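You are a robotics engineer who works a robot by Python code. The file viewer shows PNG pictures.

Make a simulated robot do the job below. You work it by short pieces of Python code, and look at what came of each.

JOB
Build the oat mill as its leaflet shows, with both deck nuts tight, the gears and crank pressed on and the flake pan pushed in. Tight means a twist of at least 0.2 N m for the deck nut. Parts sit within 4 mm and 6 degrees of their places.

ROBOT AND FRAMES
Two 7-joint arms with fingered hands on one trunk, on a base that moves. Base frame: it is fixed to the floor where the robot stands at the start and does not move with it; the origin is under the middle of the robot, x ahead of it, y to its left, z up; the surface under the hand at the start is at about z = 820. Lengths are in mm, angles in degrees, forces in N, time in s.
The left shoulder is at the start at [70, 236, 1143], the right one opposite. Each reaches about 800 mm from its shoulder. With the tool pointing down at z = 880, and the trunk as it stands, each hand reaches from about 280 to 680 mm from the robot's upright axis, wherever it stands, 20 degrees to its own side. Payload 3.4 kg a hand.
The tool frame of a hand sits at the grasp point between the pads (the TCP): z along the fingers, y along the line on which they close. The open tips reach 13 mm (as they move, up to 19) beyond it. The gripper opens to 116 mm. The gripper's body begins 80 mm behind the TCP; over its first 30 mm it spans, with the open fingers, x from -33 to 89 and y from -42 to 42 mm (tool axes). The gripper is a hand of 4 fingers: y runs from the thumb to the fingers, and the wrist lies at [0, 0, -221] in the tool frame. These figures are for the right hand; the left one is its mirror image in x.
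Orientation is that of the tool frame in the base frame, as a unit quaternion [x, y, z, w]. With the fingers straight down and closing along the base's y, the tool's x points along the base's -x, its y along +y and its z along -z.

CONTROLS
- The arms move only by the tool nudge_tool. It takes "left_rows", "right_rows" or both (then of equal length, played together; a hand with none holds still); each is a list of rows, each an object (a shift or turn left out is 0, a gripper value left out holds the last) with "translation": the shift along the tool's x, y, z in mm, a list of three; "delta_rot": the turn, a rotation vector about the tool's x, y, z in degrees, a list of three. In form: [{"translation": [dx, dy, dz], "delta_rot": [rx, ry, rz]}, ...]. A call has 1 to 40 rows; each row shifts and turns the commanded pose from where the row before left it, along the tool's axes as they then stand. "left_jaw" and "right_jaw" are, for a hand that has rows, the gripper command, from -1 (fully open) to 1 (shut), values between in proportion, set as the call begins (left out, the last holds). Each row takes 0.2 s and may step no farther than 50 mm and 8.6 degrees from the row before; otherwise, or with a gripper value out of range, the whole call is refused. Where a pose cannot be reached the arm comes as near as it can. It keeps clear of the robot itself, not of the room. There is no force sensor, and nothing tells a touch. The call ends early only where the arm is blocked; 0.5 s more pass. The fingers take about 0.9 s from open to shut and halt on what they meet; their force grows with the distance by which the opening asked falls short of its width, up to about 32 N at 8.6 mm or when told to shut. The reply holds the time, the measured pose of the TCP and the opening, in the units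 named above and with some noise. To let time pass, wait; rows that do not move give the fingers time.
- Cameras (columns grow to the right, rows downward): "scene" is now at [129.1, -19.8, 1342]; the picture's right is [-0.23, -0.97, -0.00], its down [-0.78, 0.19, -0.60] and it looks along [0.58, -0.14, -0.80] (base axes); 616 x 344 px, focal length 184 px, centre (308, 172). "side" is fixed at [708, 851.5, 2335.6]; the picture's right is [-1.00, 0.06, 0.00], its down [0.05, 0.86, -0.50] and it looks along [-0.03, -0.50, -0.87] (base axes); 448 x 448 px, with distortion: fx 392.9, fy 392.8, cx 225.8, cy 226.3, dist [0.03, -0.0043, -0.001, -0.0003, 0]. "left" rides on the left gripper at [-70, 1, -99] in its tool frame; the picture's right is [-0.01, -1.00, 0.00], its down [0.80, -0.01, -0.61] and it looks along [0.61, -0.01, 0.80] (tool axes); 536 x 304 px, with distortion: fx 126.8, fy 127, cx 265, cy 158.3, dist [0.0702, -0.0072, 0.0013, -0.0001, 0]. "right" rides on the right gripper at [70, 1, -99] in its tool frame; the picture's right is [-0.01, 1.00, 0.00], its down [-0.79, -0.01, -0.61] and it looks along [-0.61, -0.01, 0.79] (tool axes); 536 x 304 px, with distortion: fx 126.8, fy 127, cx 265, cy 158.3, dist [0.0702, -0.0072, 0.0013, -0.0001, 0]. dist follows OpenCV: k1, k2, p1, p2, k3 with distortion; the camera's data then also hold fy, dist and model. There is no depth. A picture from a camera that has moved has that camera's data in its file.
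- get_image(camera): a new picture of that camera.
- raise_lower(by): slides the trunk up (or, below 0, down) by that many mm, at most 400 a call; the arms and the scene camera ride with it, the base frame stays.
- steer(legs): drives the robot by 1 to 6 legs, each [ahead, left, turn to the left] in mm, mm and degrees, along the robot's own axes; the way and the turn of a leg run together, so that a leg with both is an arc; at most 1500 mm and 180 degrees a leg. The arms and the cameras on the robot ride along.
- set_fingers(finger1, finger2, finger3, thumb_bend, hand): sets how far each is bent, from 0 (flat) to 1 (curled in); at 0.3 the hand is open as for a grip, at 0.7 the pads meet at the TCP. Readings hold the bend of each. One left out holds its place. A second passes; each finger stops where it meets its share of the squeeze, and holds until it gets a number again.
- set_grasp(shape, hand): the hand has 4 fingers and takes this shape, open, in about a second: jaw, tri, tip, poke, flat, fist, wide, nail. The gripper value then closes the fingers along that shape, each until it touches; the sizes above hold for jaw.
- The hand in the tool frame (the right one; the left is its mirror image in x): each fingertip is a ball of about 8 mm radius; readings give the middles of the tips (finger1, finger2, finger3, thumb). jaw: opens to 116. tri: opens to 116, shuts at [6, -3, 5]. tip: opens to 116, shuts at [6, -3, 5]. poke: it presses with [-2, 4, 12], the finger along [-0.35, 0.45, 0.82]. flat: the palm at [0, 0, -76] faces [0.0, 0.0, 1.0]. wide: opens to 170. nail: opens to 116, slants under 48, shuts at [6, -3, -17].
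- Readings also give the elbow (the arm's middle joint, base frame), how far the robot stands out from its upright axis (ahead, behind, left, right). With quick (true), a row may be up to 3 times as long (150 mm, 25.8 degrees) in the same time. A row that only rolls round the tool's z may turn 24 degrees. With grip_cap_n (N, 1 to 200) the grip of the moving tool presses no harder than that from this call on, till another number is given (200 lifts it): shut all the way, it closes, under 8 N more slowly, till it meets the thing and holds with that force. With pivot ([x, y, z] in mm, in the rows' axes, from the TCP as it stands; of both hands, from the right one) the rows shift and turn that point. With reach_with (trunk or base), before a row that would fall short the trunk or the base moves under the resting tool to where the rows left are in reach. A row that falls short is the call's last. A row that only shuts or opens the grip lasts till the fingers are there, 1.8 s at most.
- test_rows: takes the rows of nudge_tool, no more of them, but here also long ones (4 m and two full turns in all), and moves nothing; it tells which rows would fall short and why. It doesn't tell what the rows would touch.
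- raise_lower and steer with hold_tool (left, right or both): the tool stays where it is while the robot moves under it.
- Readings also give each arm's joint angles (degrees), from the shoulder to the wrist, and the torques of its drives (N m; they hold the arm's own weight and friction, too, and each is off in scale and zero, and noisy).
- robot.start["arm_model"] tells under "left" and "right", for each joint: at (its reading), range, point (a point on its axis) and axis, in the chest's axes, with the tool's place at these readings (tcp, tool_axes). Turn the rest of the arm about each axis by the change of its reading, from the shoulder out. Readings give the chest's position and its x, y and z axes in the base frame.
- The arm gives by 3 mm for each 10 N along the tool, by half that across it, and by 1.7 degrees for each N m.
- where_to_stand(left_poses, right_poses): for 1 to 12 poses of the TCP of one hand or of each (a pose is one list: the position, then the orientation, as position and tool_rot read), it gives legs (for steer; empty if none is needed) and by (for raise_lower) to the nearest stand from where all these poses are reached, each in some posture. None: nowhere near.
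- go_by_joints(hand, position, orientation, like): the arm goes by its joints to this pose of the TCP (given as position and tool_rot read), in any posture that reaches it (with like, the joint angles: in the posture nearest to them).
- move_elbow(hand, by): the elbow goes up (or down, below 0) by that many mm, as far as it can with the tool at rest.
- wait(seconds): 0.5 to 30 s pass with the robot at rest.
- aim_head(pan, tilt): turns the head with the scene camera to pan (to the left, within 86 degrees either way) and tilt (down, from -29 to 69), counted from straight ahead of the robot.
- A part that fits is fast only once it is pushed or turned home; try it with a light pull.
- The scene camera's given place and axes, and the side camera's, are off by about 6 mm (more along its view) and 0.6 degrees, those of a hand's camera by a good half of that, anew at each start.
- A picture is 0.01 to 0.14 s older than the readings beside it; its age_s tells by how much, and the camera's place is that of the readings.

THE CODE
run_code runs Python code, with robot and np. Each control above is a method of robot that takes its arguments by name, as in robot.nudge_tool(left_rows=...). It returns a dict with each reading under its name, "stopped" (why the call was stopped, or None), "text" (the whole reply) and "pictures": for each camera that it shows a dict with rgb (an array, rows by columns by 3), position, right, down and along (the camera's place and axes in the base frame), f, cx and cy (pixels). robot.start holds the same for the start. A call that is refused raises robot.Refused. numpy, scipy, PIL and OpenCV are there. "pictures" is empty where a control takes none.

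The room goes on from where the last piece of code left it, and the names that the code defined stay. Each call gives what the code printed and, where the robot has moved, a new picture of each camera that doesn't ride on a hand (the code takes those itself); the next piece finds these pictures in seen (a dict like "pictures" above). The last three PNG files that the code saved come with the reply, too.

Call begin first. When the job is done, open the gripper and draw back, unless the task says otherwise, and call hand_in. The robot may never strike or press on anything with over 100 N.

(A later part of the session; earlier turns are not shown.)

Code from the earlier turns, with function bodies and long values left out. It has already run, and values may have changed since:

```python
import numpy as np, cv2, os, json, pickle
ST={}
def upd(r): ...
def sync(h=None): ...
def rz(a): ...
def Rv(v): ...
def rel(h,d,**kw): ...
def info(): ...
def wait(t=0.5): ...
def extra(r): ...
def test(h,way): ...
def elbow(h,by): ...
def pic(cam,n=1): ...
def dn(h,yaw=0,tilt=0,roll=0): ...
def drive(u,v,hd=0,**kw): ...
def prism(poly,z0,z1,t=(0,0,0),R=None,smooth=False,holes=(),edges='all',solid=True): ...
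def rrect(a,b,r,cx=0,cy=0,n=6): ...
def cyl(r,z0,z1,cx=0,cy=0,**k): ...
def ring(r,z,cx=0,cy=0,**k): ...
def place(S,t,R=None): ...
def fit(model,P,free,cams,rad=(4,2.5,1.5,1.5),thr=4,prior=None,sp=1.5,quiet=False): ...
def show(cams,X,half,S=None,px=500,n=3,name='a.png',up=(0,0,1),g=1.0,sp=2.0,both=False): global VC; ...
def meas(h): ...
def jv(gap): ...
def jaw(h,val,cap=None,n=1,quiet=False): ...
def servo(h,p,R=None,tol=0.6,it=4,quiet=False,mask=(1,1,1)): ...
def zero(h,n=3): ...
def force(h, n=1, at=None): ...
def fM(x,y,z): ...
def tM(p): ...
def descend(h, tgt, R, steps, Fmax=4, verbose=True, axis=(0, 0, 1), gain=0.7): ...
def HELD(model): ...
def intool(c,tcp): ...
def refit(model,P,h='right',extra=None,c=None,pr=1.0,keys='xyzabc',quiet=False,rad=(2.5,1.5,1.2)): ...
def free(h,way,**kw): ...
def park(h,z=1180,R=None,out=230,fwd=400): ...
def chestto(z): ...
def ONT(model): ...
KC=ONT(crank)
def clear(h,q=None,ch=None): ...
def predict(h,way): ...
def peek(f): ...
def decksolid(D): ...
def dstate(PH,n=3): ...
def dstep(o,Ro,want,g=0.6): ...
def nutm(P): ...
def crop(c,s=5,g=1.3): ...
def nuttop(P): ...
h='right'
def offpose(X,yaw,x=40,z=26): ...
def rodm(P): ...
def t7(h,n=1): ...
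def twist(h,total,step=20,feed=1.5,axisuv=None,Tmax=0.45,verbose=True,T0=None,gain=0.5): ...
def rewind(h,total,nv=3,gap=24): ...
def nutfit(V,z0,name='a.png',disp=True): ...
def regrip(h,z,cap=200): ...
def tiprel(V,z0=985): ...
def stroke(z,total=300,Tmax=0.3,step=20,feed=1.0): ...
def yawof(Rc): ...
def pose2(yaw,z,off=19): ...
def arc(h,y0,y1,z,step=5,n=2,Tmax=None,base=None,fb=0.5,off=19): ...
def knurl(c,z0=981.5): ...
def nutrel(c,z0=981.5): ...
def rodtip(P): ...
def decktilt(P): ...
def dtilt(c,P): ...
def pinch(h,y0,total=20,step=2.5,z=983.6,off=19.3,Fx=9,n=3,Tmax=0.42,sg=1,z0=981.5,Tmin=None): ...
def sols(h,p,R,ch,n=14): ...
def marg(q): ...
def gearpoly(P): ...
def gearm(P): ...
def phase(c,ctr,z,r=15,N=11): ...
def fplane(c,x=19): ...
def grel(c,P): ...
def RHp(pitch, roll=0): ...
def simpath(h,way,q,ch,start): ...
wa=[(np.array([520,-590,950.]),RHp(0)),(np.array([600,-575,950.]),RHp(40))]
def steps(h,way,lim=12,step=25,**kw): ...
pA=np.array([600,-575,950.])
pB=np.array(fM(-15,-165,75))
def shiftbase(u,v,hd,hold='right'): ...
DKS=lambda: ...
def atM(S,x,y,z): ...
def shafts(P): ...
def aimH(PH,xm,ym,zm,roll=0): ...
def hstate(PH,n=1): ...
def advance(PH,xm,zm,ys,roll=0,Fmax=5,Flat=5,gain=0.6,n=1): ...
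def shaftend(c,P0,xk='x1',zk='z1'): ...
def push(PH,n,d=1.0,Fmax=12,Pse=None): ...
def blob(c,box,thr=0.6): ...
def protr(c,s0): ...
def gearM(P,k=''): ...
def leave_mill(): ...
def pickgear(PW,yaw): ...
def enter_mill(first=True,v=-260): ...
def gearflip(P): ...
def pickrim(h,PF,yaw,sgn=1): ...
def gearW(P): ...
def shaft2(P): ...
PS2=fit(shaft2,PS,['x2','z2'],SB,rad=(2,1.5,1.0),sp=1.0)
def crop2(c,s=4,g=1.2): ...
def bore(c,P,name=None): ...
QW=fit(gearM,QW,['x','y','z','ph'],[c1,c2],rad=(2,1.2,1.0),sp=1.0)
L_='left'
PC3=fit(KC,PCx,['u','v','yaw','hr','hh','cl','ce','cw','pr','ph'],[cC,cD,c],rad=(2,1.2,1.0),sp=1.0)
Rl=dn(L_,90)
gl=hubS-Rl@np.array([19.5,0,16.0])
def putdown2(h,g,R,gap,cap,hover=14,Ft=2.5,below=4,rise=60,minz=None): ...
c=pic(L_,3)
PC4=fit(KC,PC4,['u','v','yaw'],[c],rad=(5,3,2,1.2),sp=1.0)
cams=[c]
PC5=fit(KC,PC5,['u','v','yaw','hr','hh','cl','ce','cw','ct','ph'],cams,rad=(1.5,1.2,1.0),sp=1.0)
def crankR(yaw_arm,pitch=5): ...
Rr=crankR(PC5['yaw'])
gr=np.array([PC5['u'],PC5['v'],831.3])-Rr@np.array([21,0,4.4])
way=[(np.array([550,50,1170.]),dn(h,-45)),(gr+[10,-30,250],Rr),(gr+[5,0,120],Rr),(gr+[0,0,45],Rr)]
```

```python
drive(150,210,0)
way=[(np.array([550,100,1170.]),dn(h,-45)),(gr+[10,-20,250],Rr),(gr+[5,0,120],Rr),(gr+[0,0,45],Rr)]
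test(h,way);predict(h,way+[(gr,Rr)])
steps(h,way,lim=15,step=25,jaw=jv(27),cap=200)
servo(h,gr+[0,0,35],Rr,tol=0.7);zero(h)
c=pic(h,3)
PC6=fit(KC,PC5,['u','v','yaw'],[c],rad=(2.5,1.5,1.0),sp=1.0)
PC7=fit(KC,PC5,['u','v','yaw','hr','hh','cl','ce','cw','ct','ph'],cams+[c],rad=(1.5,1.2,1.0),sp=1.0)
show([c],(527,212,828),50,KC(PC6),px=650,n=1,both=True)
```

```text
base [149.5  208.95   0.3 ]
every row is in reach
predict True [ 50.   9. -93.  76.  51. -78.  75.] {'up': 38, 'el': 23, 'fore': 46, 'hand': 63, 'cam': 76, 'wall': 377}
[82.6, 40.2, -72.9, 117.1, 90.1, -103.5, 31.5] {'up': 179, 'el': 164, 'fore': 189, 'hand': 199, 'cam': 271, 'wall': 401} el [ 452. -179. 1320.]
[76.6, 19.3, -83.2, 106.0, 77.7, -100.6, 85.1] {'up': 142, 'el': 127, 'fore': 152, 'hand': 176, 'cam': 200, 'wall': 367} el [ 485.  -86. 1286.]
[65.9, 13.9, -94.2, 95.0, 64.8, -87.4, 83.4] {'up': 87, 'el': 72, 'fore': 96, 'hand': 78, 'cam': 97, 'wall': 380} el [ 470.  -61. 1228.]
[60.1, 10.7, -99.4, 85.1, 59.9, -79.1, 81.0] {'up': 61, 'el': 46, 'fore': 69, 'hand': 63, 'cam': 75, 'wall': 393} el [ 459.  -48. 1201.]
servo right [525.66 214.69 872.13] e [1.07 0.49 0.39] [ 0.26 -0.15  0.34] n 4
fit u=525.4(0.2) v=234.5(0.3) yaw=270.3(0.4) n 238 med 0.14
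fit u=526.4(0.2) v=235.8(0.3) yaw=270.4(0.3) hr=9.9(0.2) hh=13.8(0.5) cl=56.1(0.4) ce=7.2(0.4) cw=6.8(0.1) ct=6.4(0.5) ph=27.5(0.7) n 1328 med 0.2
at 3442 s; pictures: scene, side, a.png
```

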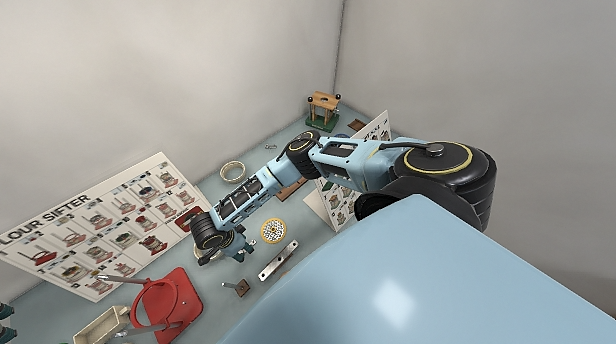

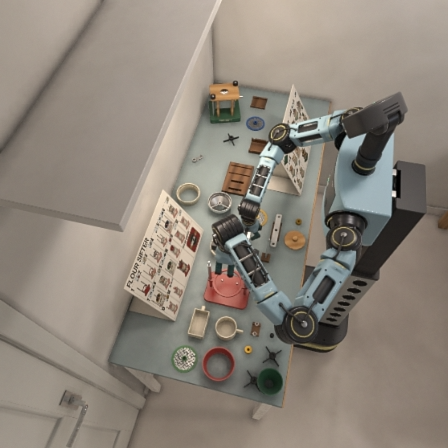

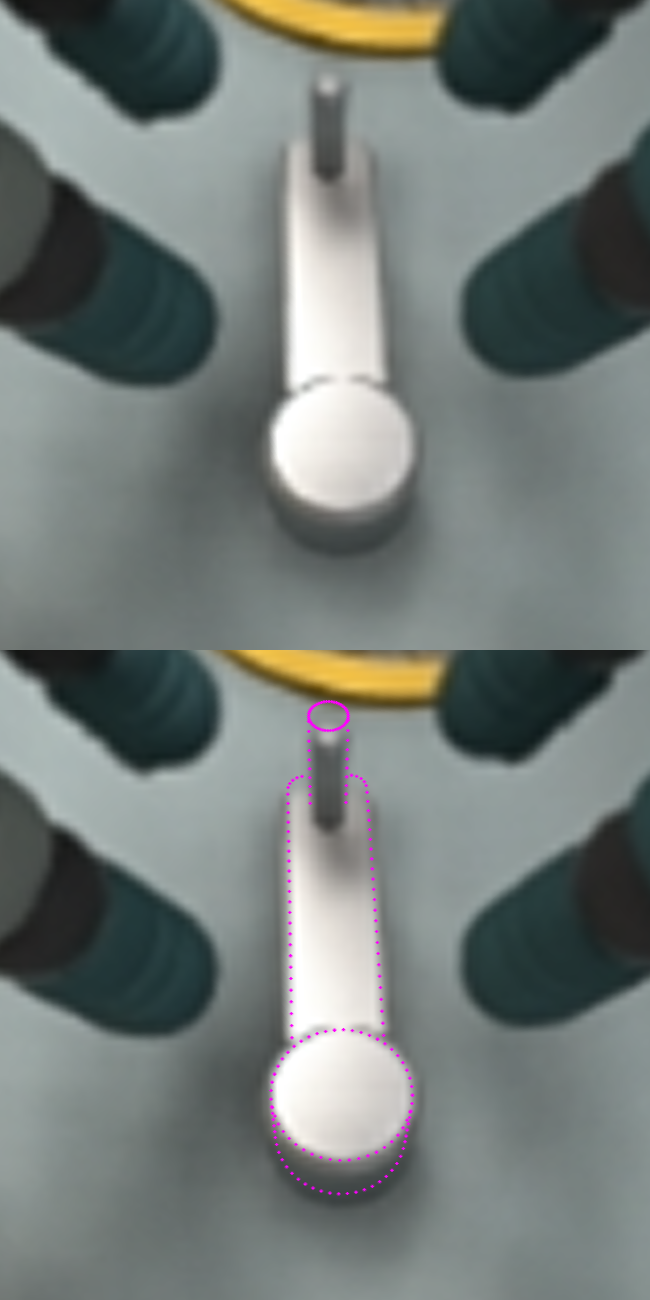

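```python
PC6.update(hh=16.5,v=PC6['v']+0.8,cl=54,ce=7.5,ph=26,ct=6,cw=7.2,hr=10,pr=2.6)
PC6=fit(KC,PC6,['u','v','yaw','hr','hh','cl','ce','cw','ph','pr'],[c],rad=(2,1.5,1.0),sp=1.0,prior={'cl':1.5,'ph':1.5,'ce':1.5})
PC7=fit(KC,PC6,['u','v','yaw','hr','hh','cl','ce','cw','ct','ph','pr'],cams+[c],rad=(1.5,1.2,1.0),sp=1.0)
show([c,cams[2],cams[3]],(527,212,828),45,KC(PC6),px=600,n=3,both=True)
elbow(h,35);print(clear(h),ST['right_joint angles'])
```

```text
fit u=525.5(0.2) v=237.3(0.6) yaw=270.1(0.3) hr=9.1(0.2) hh=20.0(1.5) cl=55.8(2.8) ce=7.4(1.5) cw=7.1(0.2) ph=28.5(2.9) pr=2.6(0.3) n 282 med 0.15
fit u=525.7(0.2) v=236.2(0.4) yaw=270.6(0.3) hr=9.3(0.2) hh=17.4(0.9) cl=55.7(0.5) ce=7.7(0.4) cw=7.3(0.2) ct=6.3(0.5) ph=26.9(0.4) pr=2.1(0.2) n 1318 med 0.2

elbow [ 475.67  -32.81 1234.2 ] q [69.0, 7.6, -112.1, 83.8, 69.2, -69.5, 85.3] pos [526.86 215.28 872.61]
{'up': 94, 'el': 79, 'fore': 99, 'hand': 62, 'cam': 74, 'wall': 376} [69.0, 7.6, -112.1, 83.8, 69.2, -69.5, 85.3]
at 3443 s; pictures: scene, side, a.png
```

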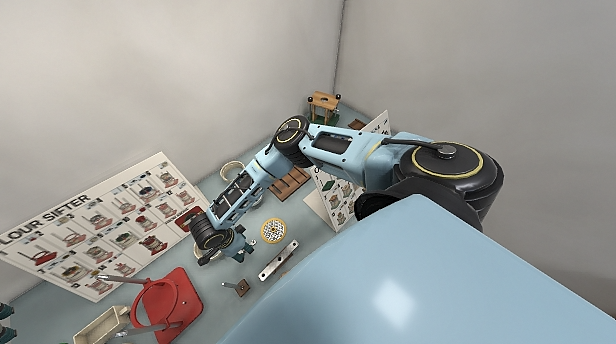

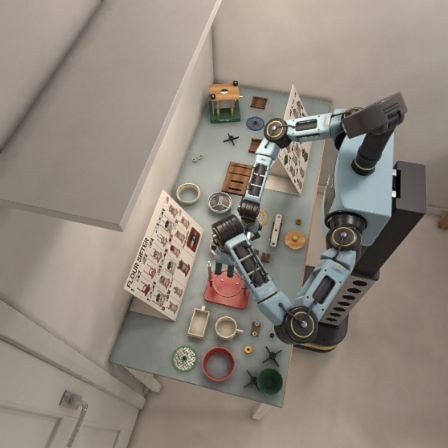

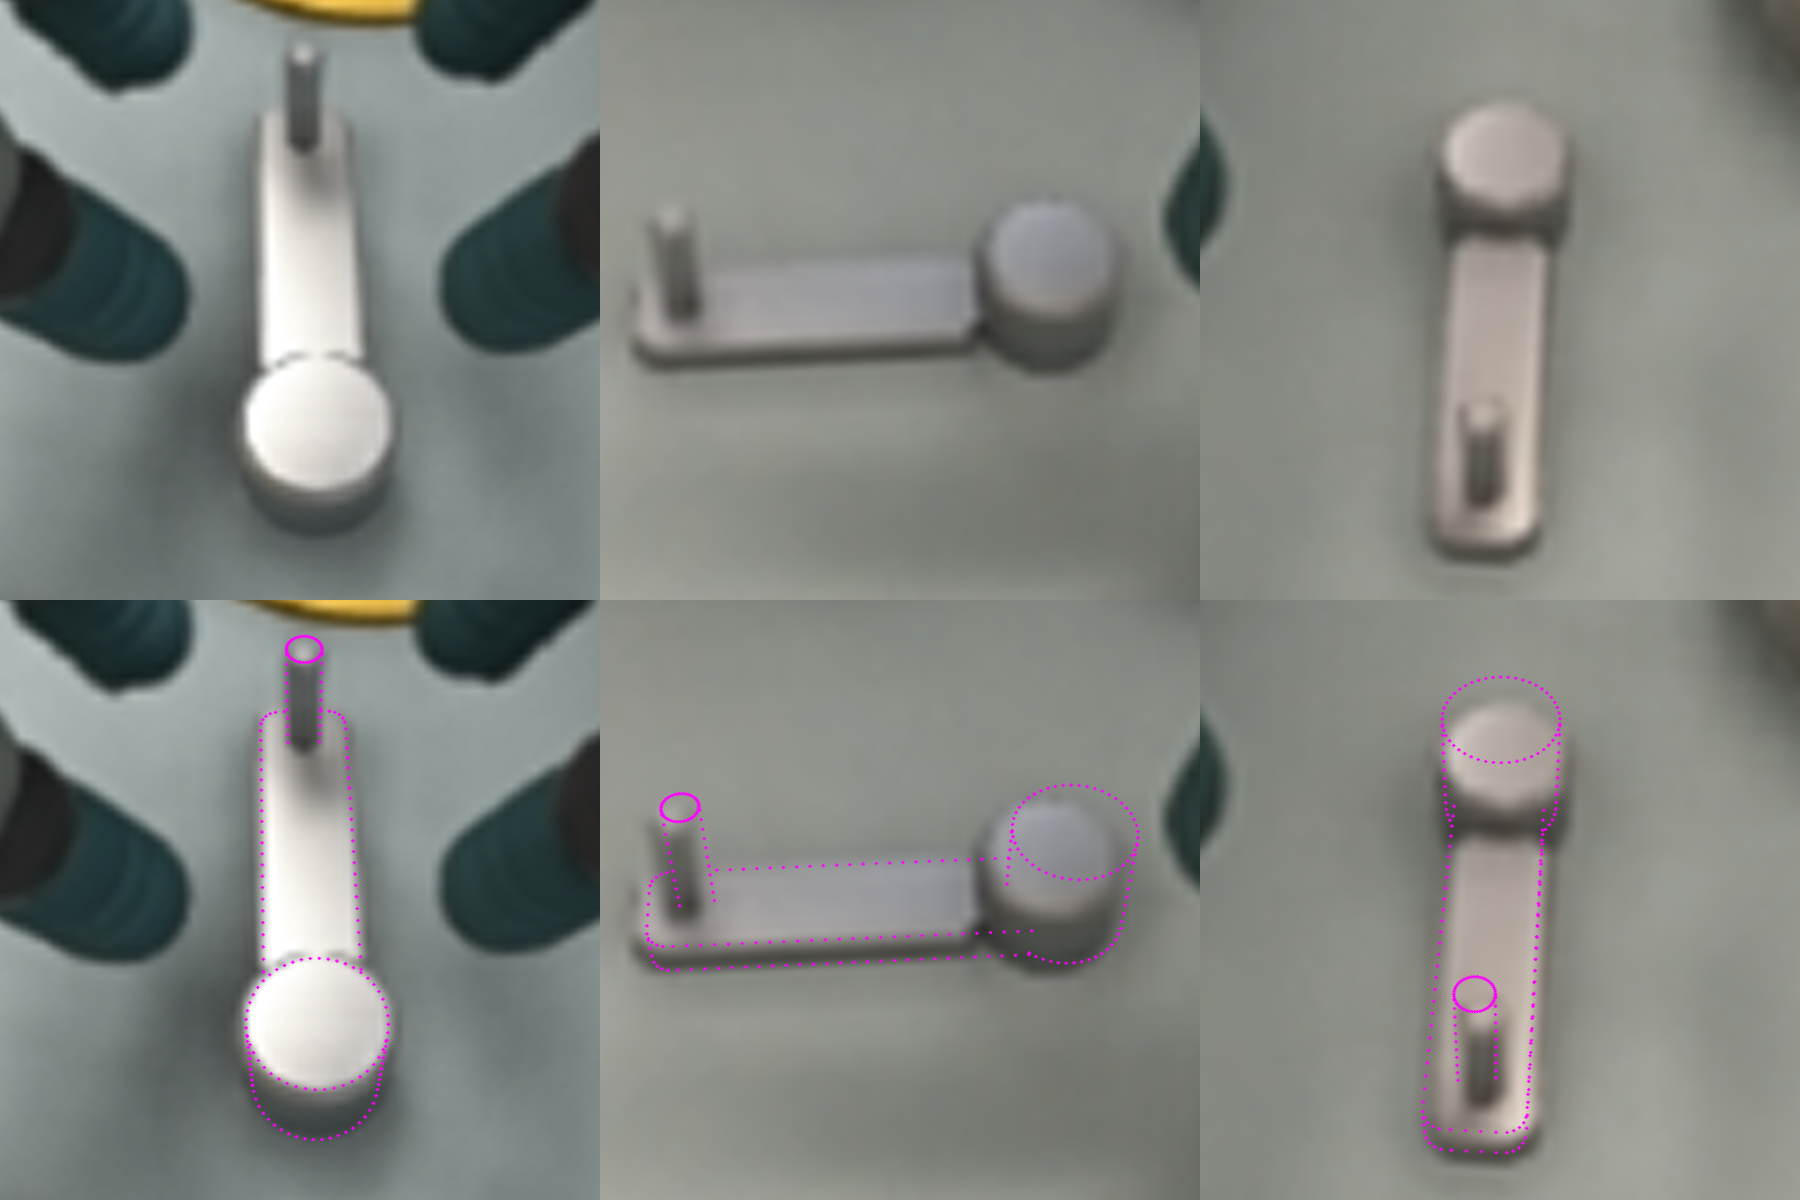

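```python
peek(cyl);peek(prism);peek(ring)
s=cyl(10,0,5);print(type(s),s.keys() if isinstance(s,dict) else len(s))
s=ring(10,5);print({k:(np.shape(v) if hasattr(v,'shape') else v) for k,v in s.items()})
s=cyl(10,0,5,edges='topside');print({k:(np.shape(v) if hasattr(v,'shape') else v) for k,v in s.items()})
import dis
names=[n for n,f in globals().items() if callable(f) and hasattr(f,'__code__') and any(isinstance(x,str) and x=='topside' or x=='top' for x in f.__code__.co_consts if isinstance(x,str))];print(names)
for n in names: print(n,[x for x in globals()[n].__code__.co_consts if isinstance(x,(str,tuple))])
```

```text
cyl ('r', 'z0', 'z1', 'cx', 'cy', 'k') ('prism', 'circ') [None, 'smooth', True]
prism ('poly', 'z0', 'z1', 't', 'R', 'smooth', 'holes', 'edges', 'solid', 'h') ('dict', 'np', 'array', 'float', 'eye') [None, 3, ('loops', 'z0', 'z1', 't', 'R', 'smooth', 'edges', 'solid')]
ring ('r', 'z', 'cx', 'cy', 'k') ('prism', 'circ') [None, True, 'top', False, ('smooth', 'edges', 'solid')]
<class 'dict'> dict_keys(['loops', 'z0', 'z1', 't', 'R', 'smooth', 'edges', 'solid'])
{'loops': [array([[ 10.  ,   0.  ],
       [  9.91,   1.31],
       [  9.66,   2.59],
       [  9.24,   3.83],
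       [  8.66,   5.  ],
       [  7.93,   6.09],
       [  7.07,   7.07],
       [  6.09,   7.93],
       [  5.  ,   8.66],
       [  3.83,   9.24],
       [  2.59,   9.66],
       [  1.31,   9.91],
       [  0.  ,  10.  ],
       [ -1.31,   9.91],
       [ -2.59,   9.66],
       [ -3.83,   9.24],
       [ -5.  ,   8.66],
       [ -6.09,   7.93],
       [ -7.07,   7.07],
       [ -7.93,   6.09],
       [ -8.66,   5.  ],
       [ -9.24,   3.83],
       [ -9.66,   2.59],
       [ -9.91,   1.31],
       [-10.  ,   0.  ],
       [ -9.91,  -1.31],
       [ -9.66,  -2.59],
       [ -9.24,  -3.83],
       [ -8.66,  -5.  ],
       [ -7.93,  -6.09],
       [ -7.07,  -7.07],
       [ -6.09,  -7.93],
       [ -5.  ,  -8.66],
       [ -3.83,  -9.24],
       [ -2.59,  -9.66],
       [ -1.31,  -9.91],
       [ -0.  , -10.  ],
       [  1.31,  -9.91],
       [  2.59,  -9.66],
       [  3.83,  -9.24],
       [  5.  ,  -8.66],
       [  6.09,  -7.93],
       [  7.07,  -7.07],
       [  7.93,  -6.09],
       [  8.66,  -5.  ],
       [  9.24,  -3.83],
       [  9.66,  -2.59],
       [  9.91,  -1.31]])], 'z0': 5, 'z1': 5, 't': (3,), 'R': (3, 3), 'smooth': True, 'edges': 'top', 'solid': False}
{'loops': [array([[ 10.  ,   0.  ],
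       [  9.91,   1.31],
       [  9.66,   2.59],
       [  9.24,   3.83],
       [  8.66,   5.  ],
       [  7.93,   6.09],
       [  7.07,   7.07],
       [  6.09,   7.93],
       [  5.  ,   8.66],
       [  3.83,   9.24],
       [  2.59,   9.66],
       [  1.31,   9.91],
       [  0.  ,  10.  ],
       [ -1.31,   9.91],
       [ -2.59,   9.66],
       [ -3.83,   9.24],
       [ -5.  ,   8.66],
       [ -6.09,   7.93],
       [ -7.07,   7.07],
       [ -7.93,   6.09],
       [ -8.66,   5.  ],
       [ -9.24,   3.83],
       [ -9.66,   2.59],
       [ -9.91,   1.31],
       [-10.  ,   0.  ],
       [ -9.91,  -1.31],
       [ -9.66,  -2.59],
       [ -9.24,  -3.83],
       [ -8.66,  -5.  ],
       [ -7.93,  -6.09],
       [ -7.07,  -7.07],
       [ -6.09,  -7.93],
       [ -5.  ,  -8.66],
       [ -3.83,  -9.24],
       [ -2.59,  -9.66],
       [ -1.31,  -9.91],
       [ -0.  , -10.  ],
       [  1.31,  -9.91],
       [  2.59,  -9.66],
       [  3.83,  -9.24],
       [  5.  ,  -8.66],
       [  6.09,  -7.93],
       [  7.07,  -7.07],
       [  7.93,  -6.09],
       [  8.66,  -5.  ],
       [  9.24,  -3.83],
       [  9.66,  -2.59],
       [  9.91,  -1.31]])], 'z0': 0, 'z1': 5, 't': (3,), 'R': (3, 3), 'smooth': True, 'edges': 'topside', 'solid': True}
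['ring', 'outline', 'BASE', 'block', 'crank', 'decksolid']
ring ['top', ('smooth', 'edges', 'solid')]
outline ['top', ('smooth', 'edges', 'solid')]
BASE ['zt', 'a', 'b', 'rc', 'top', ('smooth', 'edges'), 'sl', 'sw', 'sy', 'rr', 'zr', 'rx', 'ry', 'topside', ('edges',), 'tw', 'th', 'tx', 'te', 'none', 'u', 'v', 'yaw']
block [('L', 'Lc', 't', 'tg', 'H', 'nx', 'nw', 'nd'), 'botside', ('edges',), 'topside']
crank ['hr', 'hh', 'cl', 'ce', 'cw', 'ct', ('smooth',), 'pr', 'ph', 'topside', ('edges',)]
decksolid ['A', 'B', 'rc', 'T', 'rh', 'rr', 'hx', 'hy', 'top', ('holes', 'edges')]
at 3443 s; pictures: none, as the robot has not moved
```

```python
def crank2(D):
    L=D['cl']+D['ce']-9
    return [cyl(D['hr'],0.5,D['hh']-1.0,edges='botside'),ring(D['rt'],D['hh']),prism(rrect(L/2,D['cw'],3,9+L/2,0),0,D['ct'],smooth=True),cyl(D['pr'],D['ct'],D['ph'],D['cl'],0,edges='topside')]
KC2=ONT(crank2);KCH=HELD(crank2)
P8=dict(PC7);P8.update(hr=10.3,rt=9.4,hh=16,pr=2.5,v=235.3)
c2=pic(h,3)
P8=fit(KC2,P8,['u','v','yaw','hr','rt','hh','cl','ce','cw','ct','ph'],cams+[c,c2],rad=(1.5,1.2,1.0),sp=1.0)
DC={k:P8[k] for k in ['hr','rt','hh','cl','ce','cw','ct','pr','ph']}
P9=fit(KC2,P8,['u','v','yaw'],[c2],rad=(1.5,1.2,1.0),sp=1.0)
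show([c2],(527,212,828),45,KC2(P9),px=650,n=1,both=True)
```

```text
fit u=526.1(0.1) v=234.6(0.2) yaw=270.7(0.2) hr=11.2(0.2) rt=9.6(0.2) hh=15.6(0.4) cl=54.7(0.3) ce=7.5(0.4) cw=7.0(0.1) ct=6.4(0.5) ph=27.5(0.5) n 1644 med 0.18
fit u=526.1(0.2) v=234.6(0.2) yaw=270.6(0.4) n 271 med 0.11
at 3443 s; pictures: a.png
```

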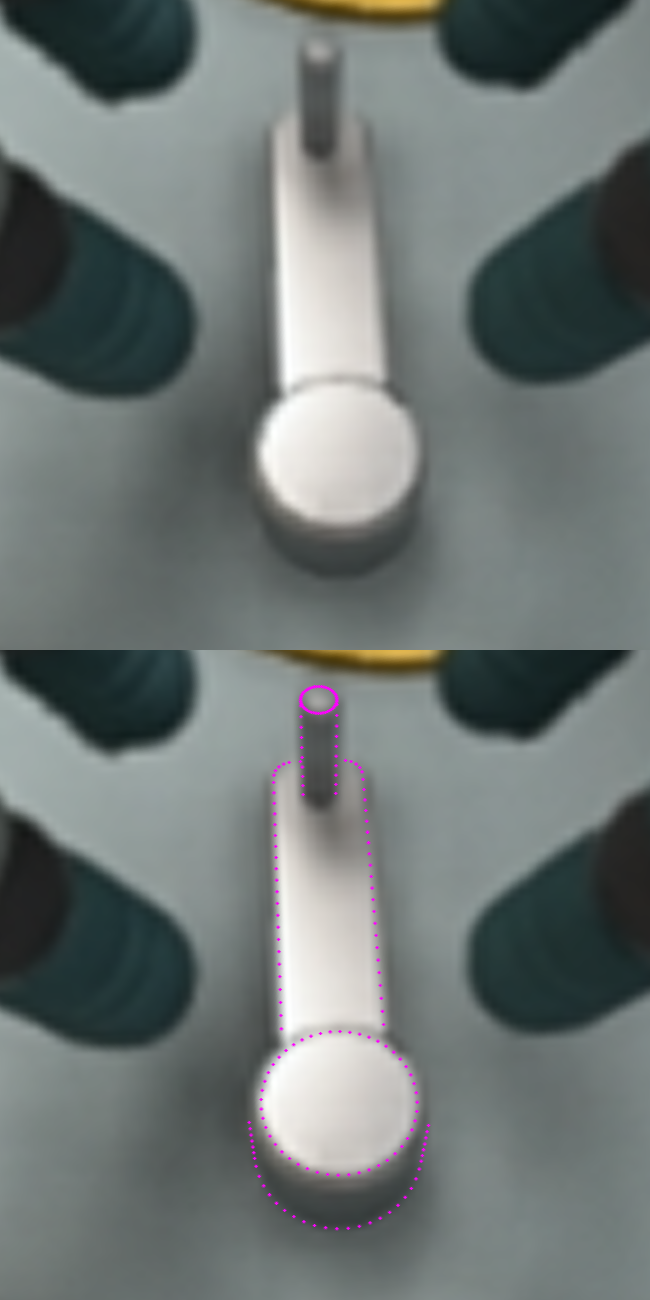

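```python
def krel(c,P):
    Q=fit(KC2,P,['u','v','yaw'],[c],rad=(2,1.2,1.0),sp=1.0,quiet=True);p,R=c['tcp'];return R.T@(np.array([Q['u'],Q['v'],831.2])-p),Q
def pickcrank(P9,Rr,xo=20.3):
    gr=np.array([P9['u'],P9['v'],831.2])-Rr@np.array([xo,0,4.4])
    jaw(h,jv(29),cap=200,quiet=True);servo(h,gr+[0,0,24],Rr,tol=0.8);zero(h)
    ok=descend(h,gr,Rr,[16,10,6,3,1,0],Fmax=5,gain=0.6,verbose=False);print(ok,clear(h))
    for i in range(4):
        c=pic(h,2);r,Q=krel(c,P9);print(r,force(h));e=r-np.array([xo,0,4.4])
        if np.linalg.norm(e[:2])<0.6 and abs(e[2])<0.9: break
        rel(h,0.7*(Rr@e),step=2)
    return Q
Q=pickcrank(P9,Rr)
jaw(h,1,cap=7);jaw(h,1,cap=12)
m=meas(h);PK=dict(DC);t=m[1].T@(np.array([Q['u'],Q['v'],820.6])-m[0]);PK.update(x=t[0],y=t[1],z=t[2],a=0,b=0,c=0,R0=m[1].T@rz(Q['yaw']));print(t)
c0=pic(h,2);PK=refit(KCH,PK,c=c0,pr=2)
rel(h,(0,0,15),step=3);wait(0.5)
c=pic(h,2);PK=refit(KCH,PK,c=c,pr=3,rad=(3,1.5,1.2));print(ST['right_fingertips'],force(h))
wait(15)
c=pic(h,2);PK=refit(KCH,PK,c=c,pr=3,rad=(3,1.5,1.2));print(ST['right_fingertips'],force(h))
show([intool(c0,c0['tcp']),intool(c,c['tcp'])],(0,0,10),50,KCH(PK),px=600,n=2,both=True,g=1.1,up=(1,0,0))
```

```text
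servo right [526.23 214.73 860.65] e [0.14 0.01 0.7 ] [ 0.01  0.14 -0.16] n 2
True {'up': 78, 'el': 63, 'fore': 79, 'hand': 60, 'cam': 74, 'wall': 385}
[20.66  0.59  4.73] [ 0.04 -0.57  1.59]
[20.56  0.48  4.54] [ 0.07 -0.77  1.89]
right jaw 1 gap 13.0 tips [[18.8, 18.0, 4.7], [-18.9, 10.7, 4.5], [-18.6, -12.9, 5.6], [19.1, -17.5, 5.0]]
right jaw 1 gap 13.2 tips [[18.5, 16.4, 3.7], [-19.3, 7.3, 4.1], [-18.5, -7.8, 2.6], [19.5, -16.2, 4.4]]
[21.43  0.23 14.59]
fit x=21.9(0.7) y=0.7(0.5) z=14.9(1.2) a=0.2(1.5) b=1.2(0.9) c=1.1(0.4) n 131 med 0.23
fit x=21.8(1.0) y=0.7(0.6) z=14.8(1.6) a=1.2(2.0) b=1.7(1.2) c=1.0(0.5) n 136 med 0.25
[[18.5, 16.4, 3.7], [-19.3, 7.3, 4.1], [-19.2, -7.8, 4.5], [18.4, -16.5, 3.7]] [ 0.17 -0.17 -0.55]
fit x=21.7(0.9) y=-0.1(0.4) z=14.7(1.6) a=1.3(1.4) b=2.4(1.2) c=0.0(0.6) n 139 med 0.25
[[19.1, 15.0, 4.0], [-19.3, 7.3, 4.1], [-19.2, -7.8, 4.5], [18.4, -16.5, 3.7]] [ 0.2  -0.03 -0.46]
at 3468 s; pictures: scene, side, a.png
```

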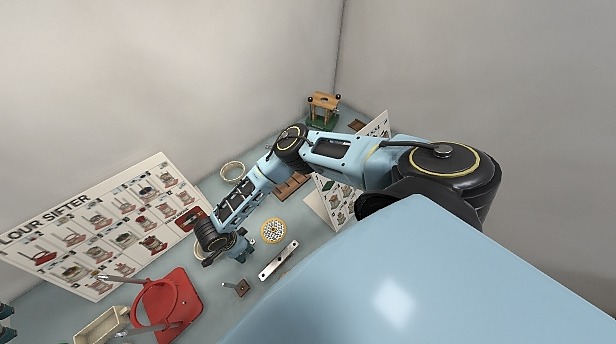

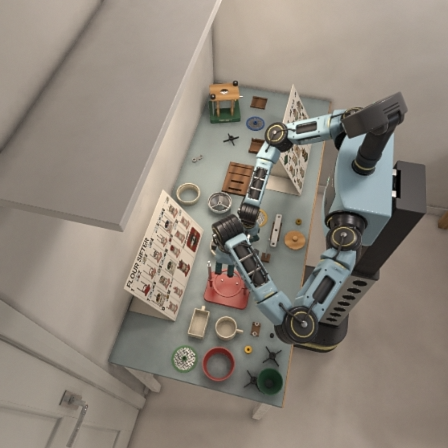

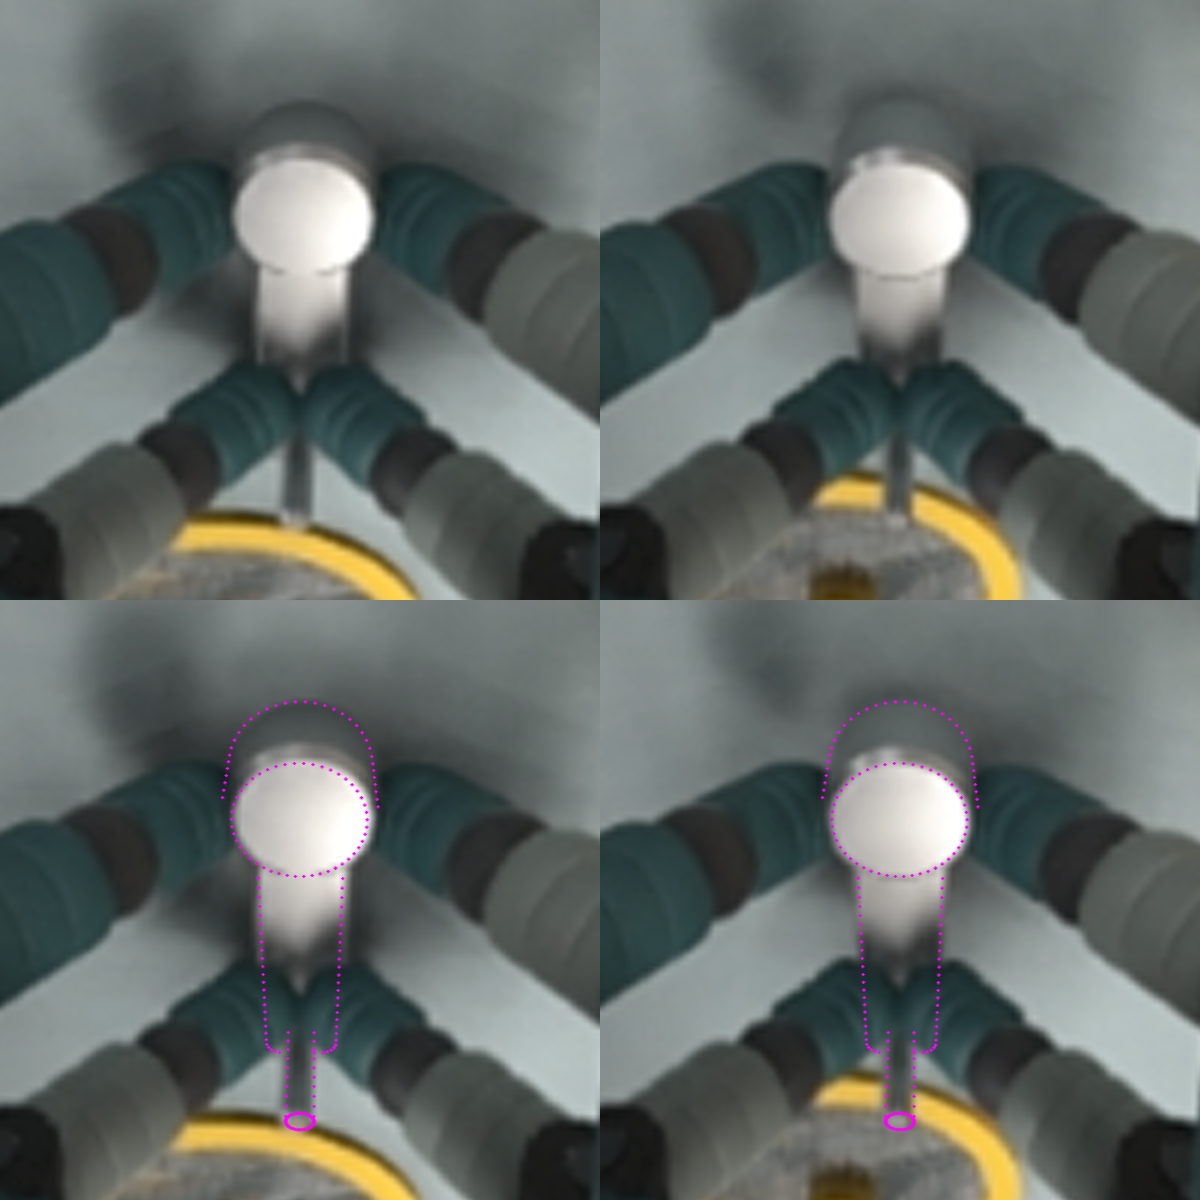

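```python
print([(w[0]) for w in wa],pA,pB,tM(pA),tM(pB))
steps(h,[(gr+[5,0,120],Rr),(gr+[10,-20,250],Rr),(np.array([550,100,1180.]),dn(h,-45)),(np.array([550,-20,1185.]),dn(h,0))],lim=15,step=22)
park(L_,1185)
c=pic(h,2);PK1=refit(KCH,PK,c=c,pr=2)
drive(40,150,0);chestto(1365);drive(35,-131,0);info()
c=pic(h,2);PK1=refit(KCH,PK,c=c,pr=2);print(ST['right_fingertips'])
show([intool(c,c['tcp'])],(0,0,10),50,KCH(PK),px=600,n=1,both=True,g=1.1,up=(1,0,0))
```

```text
[array([ 520., -590.,  950.]), array([ 600., -575.,  950.])] [ 600. -575.  950.] [ 642.83 -538.18  925.  ] [   6.09 -217.4   100.  ] [ -15. -165.   75.]
[77.5, 12.2, -106.4, 95.2, 74.7, -77.2, 86.9] {'up': 132, 'el': 117, 'fore': 136, 'hand': 78, 'cam': 97, 'wall': 363} el [ 488.  -50. 1276.]
[90.5, 19.5, -95.2, 106.1, 88.9, -89.7, 86.2] {'up': 195, 'el': 180, 'fore': 203, 'hand': 177, 'cam': 202, 'wall': 360} el [ 489.  -87. 1340.]
[95.9, 42.3, -85.5, 117.4, 97.5, -95.7, 31.3] {'up': 227, 'el': 212, 'fore': 237, 'hand': 204, 'cam': 276, 'wall': 405} el [ 446. -187. 1368.]
[96.0, 65.0, -84.2, 122.1, 98.3, -98.2, -31.4] {'up': 234, 'el': 219, 'fore': 241, 'hand': 148, 'cam': 184, 'wall': 396} el [ 364. -260. 1355.]
fit x=23.9(0.9) y=-0.2(0.3) z=12.6(1.5) a=2.4(1.9) b=4.9(1.0) c=0.5(0.6) n 120 med 0.21
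base [ 43.71 148.26   0.8 ]
base [  36.98 -125.89    1.2 ]
base [  36.98 -125.89    1.2 ] chest z 1361.9 travel [-868.0, 72.0] t 3484.1
left [ 430.36  108.62 1212.2 ] z [-0.004, 0.001, -1.0] x [1.0, 0.017, -0.004] elbow [ 250.99  338.98 1339.3 ] q [76.7, 60.2, -61.5, 120.9, 93.1, -107.9, -30.7] gap 45.7 jaw
right [ 437.1  -350.99 1208.31] z [-0.006, 0.001, -1.0] x [-1.0, -0.007, 0.006] elbow [ 256.57 -592.11 1381.2 ] q [96.7, 64.9, -84.4, 121.9, 98.8, -98.4, -31.4] gap 12.0 jaw
fit x=23.1(0.8) y=1.0(0.5) z=13.9(1.4) a=-1.9(2.4) b=4.1(1.0) c=0.6(0.7) n 139 med 0.26
[[19.1, 15.0, 4.0], [-19.3, 7.3, 4.1], [-19.2, -7.8, 4.5], [18.8, -16.4, 4.5]]
at 3484 s; pictures: scene, side, a.png
```

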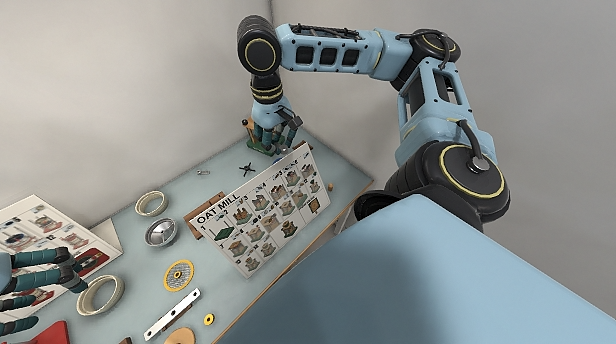

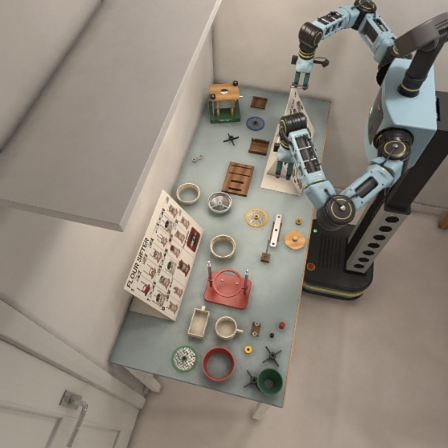

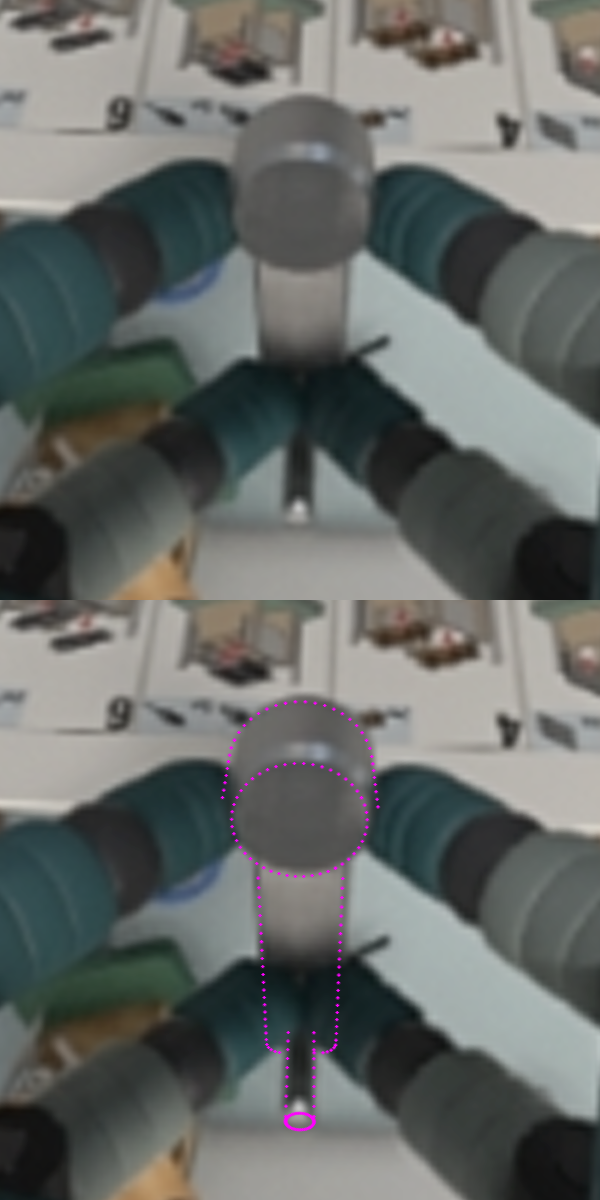

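```python
elbow(h,-42);print(clear(h));sync()
way=[(np.array([480,-540,1170.]),dn(h,-30)),(np.array([500,-595,1120.]),dn(h,-70)),(np.array([520,-600,1080.]),dn(h,-161))]
predict(h,way+wa)
steps(h,way+wa,lim=8,step=25)
c=pic(h,2);PK1=refit(KCH,PK1,c=c,pr=2);print(ST['right_fingertips'])
r=upd(robot.raise_lower(by=float(1224-ST['chest position'][2]),hold_tool='right'));print(extra(r));wait();sync()
steps(h,[(pA+(pB-pA)*t,RHp(40+45*t)) for t in (0.25,0.5,0.75,1.0)],lim=8)
c=pic(h,2);PK1=refit(KCH,PK1,c=c,pr=2);print(ST['right_fingertips'])
show([intool(c,c['tcp'])],(0,0,10),50,KCH(PK1),px=600,n=1,both=True,g=1.1,up=(1,0,0));info()
```

```text
elbow [ 264.3 -587.  1342.2] q [79.1, 62.6, -64.3, 121.8, 94.4, -106.2, -30.5] pos [ 436.98 -350.61 1208.51]
{'up': 287, 'el': 272, 'fore': 276, 'hand': 161, 'cam': 232, 'wall': 68}
predict True [ 38.  69. -65.  72. 107. -25.  53.] {'up': 266, 'el': 251, 'fore': 87, 'hand': 61, 'cam': 115, 'wall': 32}
[72.5, 80.6, -65.3, 101.6, 88.5, -97.4, -38.8] {'up': 351, 'el': 338, 'fore': 260, 'hand': 126, 'cam': 174, 'wall': 31} el [ 187. -623. 1351.]
[66.4, 79.0, -67.3, 89.9, 85.7, -89.4, -8.3] {'up': 345, 'el': 330, 'fore': 225, 'hand': 104, 'cam': 116, 'wall': 32} el [ 192. -623. 1345.]
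[63.2, 73.2, -67.5, 81.4, 82.7, -85.6, 79.2] {'up': 315, 'el': 300, 'fore': 196, 'hand': 90, 'cam': 154, 'wall': 42} el [ 213. -611. 1331.]
[55.3, 65.3, -76.3, 71.0, 82.4, -68.2, 78.1] {'up': 270, 'el': 254, 'fore': 90, 'hand': 58, 'cam': 122, 'wall': 61} el [ 235. -594. 1288.]
[37.2, 69.4, -65.3, 73.0, 105.9, -23.6, 54.4] {'up': 292, 'el': 276, 'fore': 83, 'hand': 68, 'cam': 123, 'wall': 50} el [ 199. -607. 1272.]
fit x=23.7(0.6) y=0.7(0.4) z=14.6(1.1) a=1.5(1.7) b=2.4(0.8) c=1.1(0.5) n 143 med 0.23
[[18.2, 16.3, 4.0], [-19.5, 5.3, 3.5], [-18.8, -6.6, 3.7], [19.1, -15.0, 3.6]]

[41.4, 84.1, -63.6, 90.5, 111.6, -19.1, 57.4] {'up': 291, 'el': 280, 'fore': 84, 'hand': 69, 'cam': 114, 'wall': 26} el [ 163. -628. 1197.]
[21.6, 79.8, -46.7, 88.0, 151.8, -10.7, 13.7] {'up': 282, 'el': 269, 'fore': 80, 'hand': 69, 'cam': 109, 'wall': 30} el [ 162. -625. 1171.]
[-0.2, 63.5, -16.2, 83.0, 157.1, -16.2, -7.6] {'up': 259, 'el': 243, 'fore': 77, 'hand': 71, 'cam': 107, 'wall': 54} el [ 143. -599. 1097.]
[0.8, 43.3, -2.1, 74.4, 146.8, -27.3, -16.5] {'up': 210, 'el': 194, 'fore': 60, 'hand': 70, 'cam': 107, 'wall': 67} el [ 149. -546. 1027.]
fit x=26.0(0.7) y=0.2(0.3) z=12.0(1.3) a=1.4(1.3) b=3.6(1.0) c=0.5(0.6) n 116 med 0.26
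[[19.9, 15.3, 4.1], [-19.0, 5.2, 3.1], [-18.8, -6.6, 3.7], [19.4, -15.7, 3.6]]
base [  36.95 -126.11    1.2 ] chest z 1227.7 travel [-734.0, 206.0] t 3503.5
left [ 430.07  108.22 1075.2 ] z [-0.004, 0.001, -1.0] x [1.0, 0.017, -0.004] elbow [ 251.25  342.2  1205.6 ] q [77.5, 60.6, -62.9, 121.1, 93.1, -107.0, -30.8] gap 45.7 jaw
right [ 643.91 -536.53  926.51] z [0.943, 0.32, -0.089] x [0.083, 0.031, 0.996] elbow [ 148.91 -545.98 1027.4 ] q [0.8, 43.3, -2.1, 74.4, 146.8, -27.3, -16.5] gap 12.6 jaw
at 3504 s; pictures: scene, side, a.png
```

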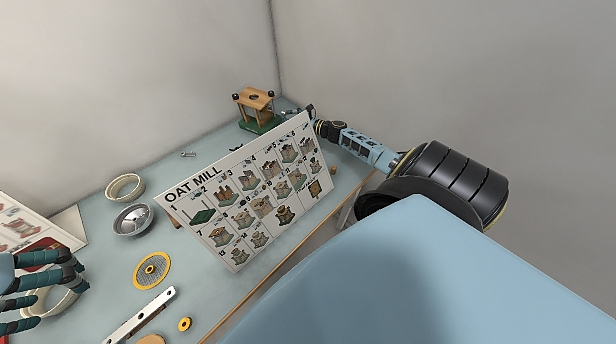

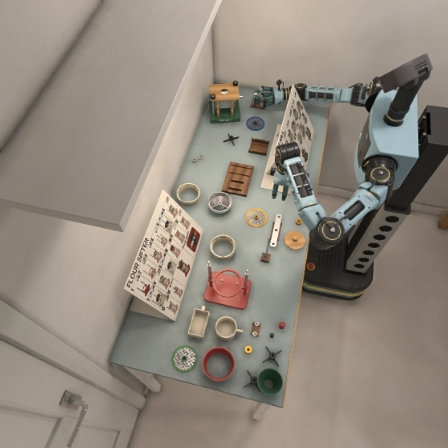

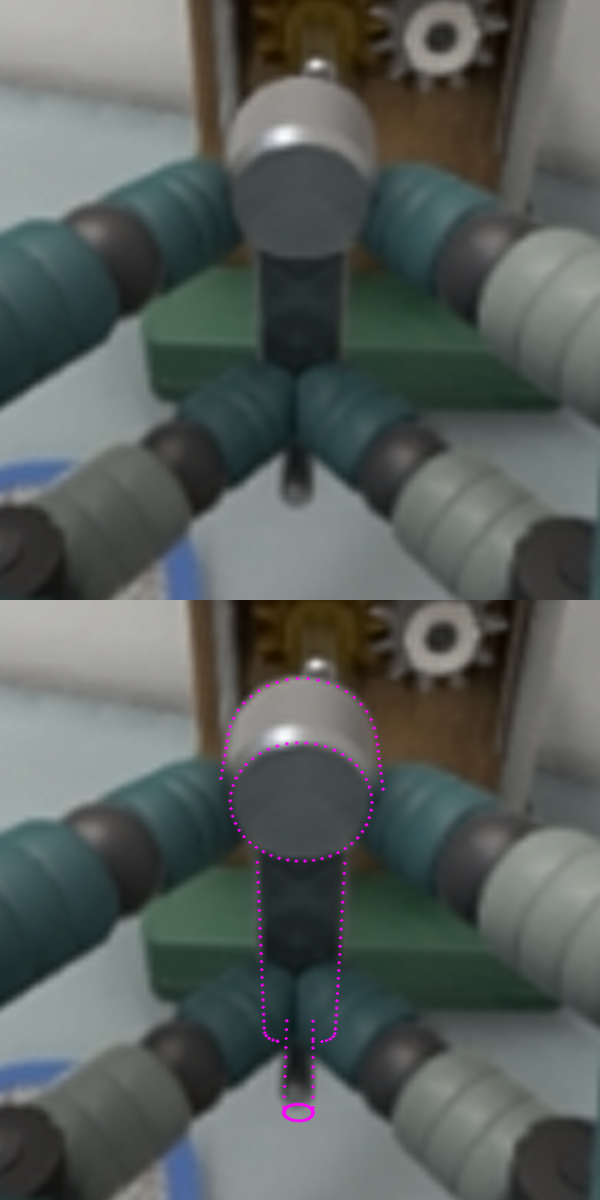

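```python
sync('left');free('left',[(np.array([400,245,1075.]),None)])
shiftbase(45,-190,0);shiftbase(56,-235,0);info();print(clear(h))
steps(h,[(np.array(fM(-13.8,-140,50)),RHp(85))],lim=8,step=12)
c=pic(h,4);print(ST['right_fingertips'])
PK2=dict(PK1);PK2.update(z=15,x=24.5,b=6)
PK2=fit(KCH,PK2,list('xyabc'),[intool(c,c['tcp'])],rad=(2.5,1.5,1.2),prior={'a':1.5,'b':4,'c':2},sp=1.0)
QS=dict(PS2);QS.update(y1=-91.5)
def shaft1(P): return atM([cyl(3.8,-(-64-P['y1']),-0.7,edges='topside'),ring(3.2,0)],P['x1'],P['y1'],P['z1'])
QS=fit(shaft1,QS,['x1','z1'],[c],rad=(2,1.2,1.0),sp=1.0)
QW=fit(gearM,QW,['x','z','ph'],[c],rad=(2,1.2,1.0),sp=1.0)
p,R=c['tcp']
show([c],fM(-13.8,-110,60),60,shaft1(QS)+gearM(QW)+place(KCH(PK2),p,R),px=850,n=1,both=True,g=1.4)
```

```text
None
base [  43.81 -187.85    0.3 ] [-1.4, 39.8, -6.3, 85.3, 142.4, -17.1, -14.7] {'up': 226, 'el': 210, 'fore': 65, 'hand': 67, 'cam': 106, 'wall': 59} el [ 138. -595. 1015.]
 None
base [  51.66 -237.55   -0.1 ] [-3.9, 37.8, -9.4, 92.8, 139.5, -9.9, -13.9] {'up': 240, 'el': 224, 'fore': 71, 'hand': 69, 'cam': 107, 'wall': 19} el [ 140. -639. 1007.]
base [  51.66 -237.55   -0.1 ] chest z 1226.7 travel [-734.0, 206.0] t 3510.6
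left [ 429.48  126.35 1075.6 ] z [-0.004, -0.001, -1.0] x [1.0, -0.007, -0.004] elbow [ 169.57  271.59 1227.9 ] q [72.1, 86.7, -58.5, 120.6, 96.2, -102.3, -56.0] gap 45.7 jaw
right [ 642.56 -534.86  927.11] z [0.942, 0.323, -0.089] x [0.084, 0.029, 0.996] elbow [ 139.64 -638.78 1007.4 ] q [-3.9, 37.8, -9.4, 92.8, 139.5, -9.9, -13.9] gap 12.5 jaw
{'up': 240, 'el': 224, 'fore': 71, 'hand': 69, 'cam': 107, 'wall': 19}
[2.5, 31.1, -9.7, 81.9, 137.3, -15.5, -17.6] {'up': 201, 'el': 185, 'fore': 67, 'hand': 81, 'cam': 135, 'wall': 46} el [ 159. -609.  993.]
[[19.9, 15.3, 4.1], [-19.0, 5.2, 3.1], [-18.8, -6.6, 3.7], [18.2, -14.7, 4.4]]
fit x=25.6(0.2) y=0.2(0.2) a=1.1(1.1) b=5.2(0.5) c=0.8(0.4) n 160 med 0.13
fit x1=-14.4(0.3) z1=88.3(0.3) n 114 med 0.23
fit x=15.4(0.1) z=88.4(0.1) ph=2.3(0.7) n 431 med 0.13
at 3513 s; pictures: scene, side, a.png
```

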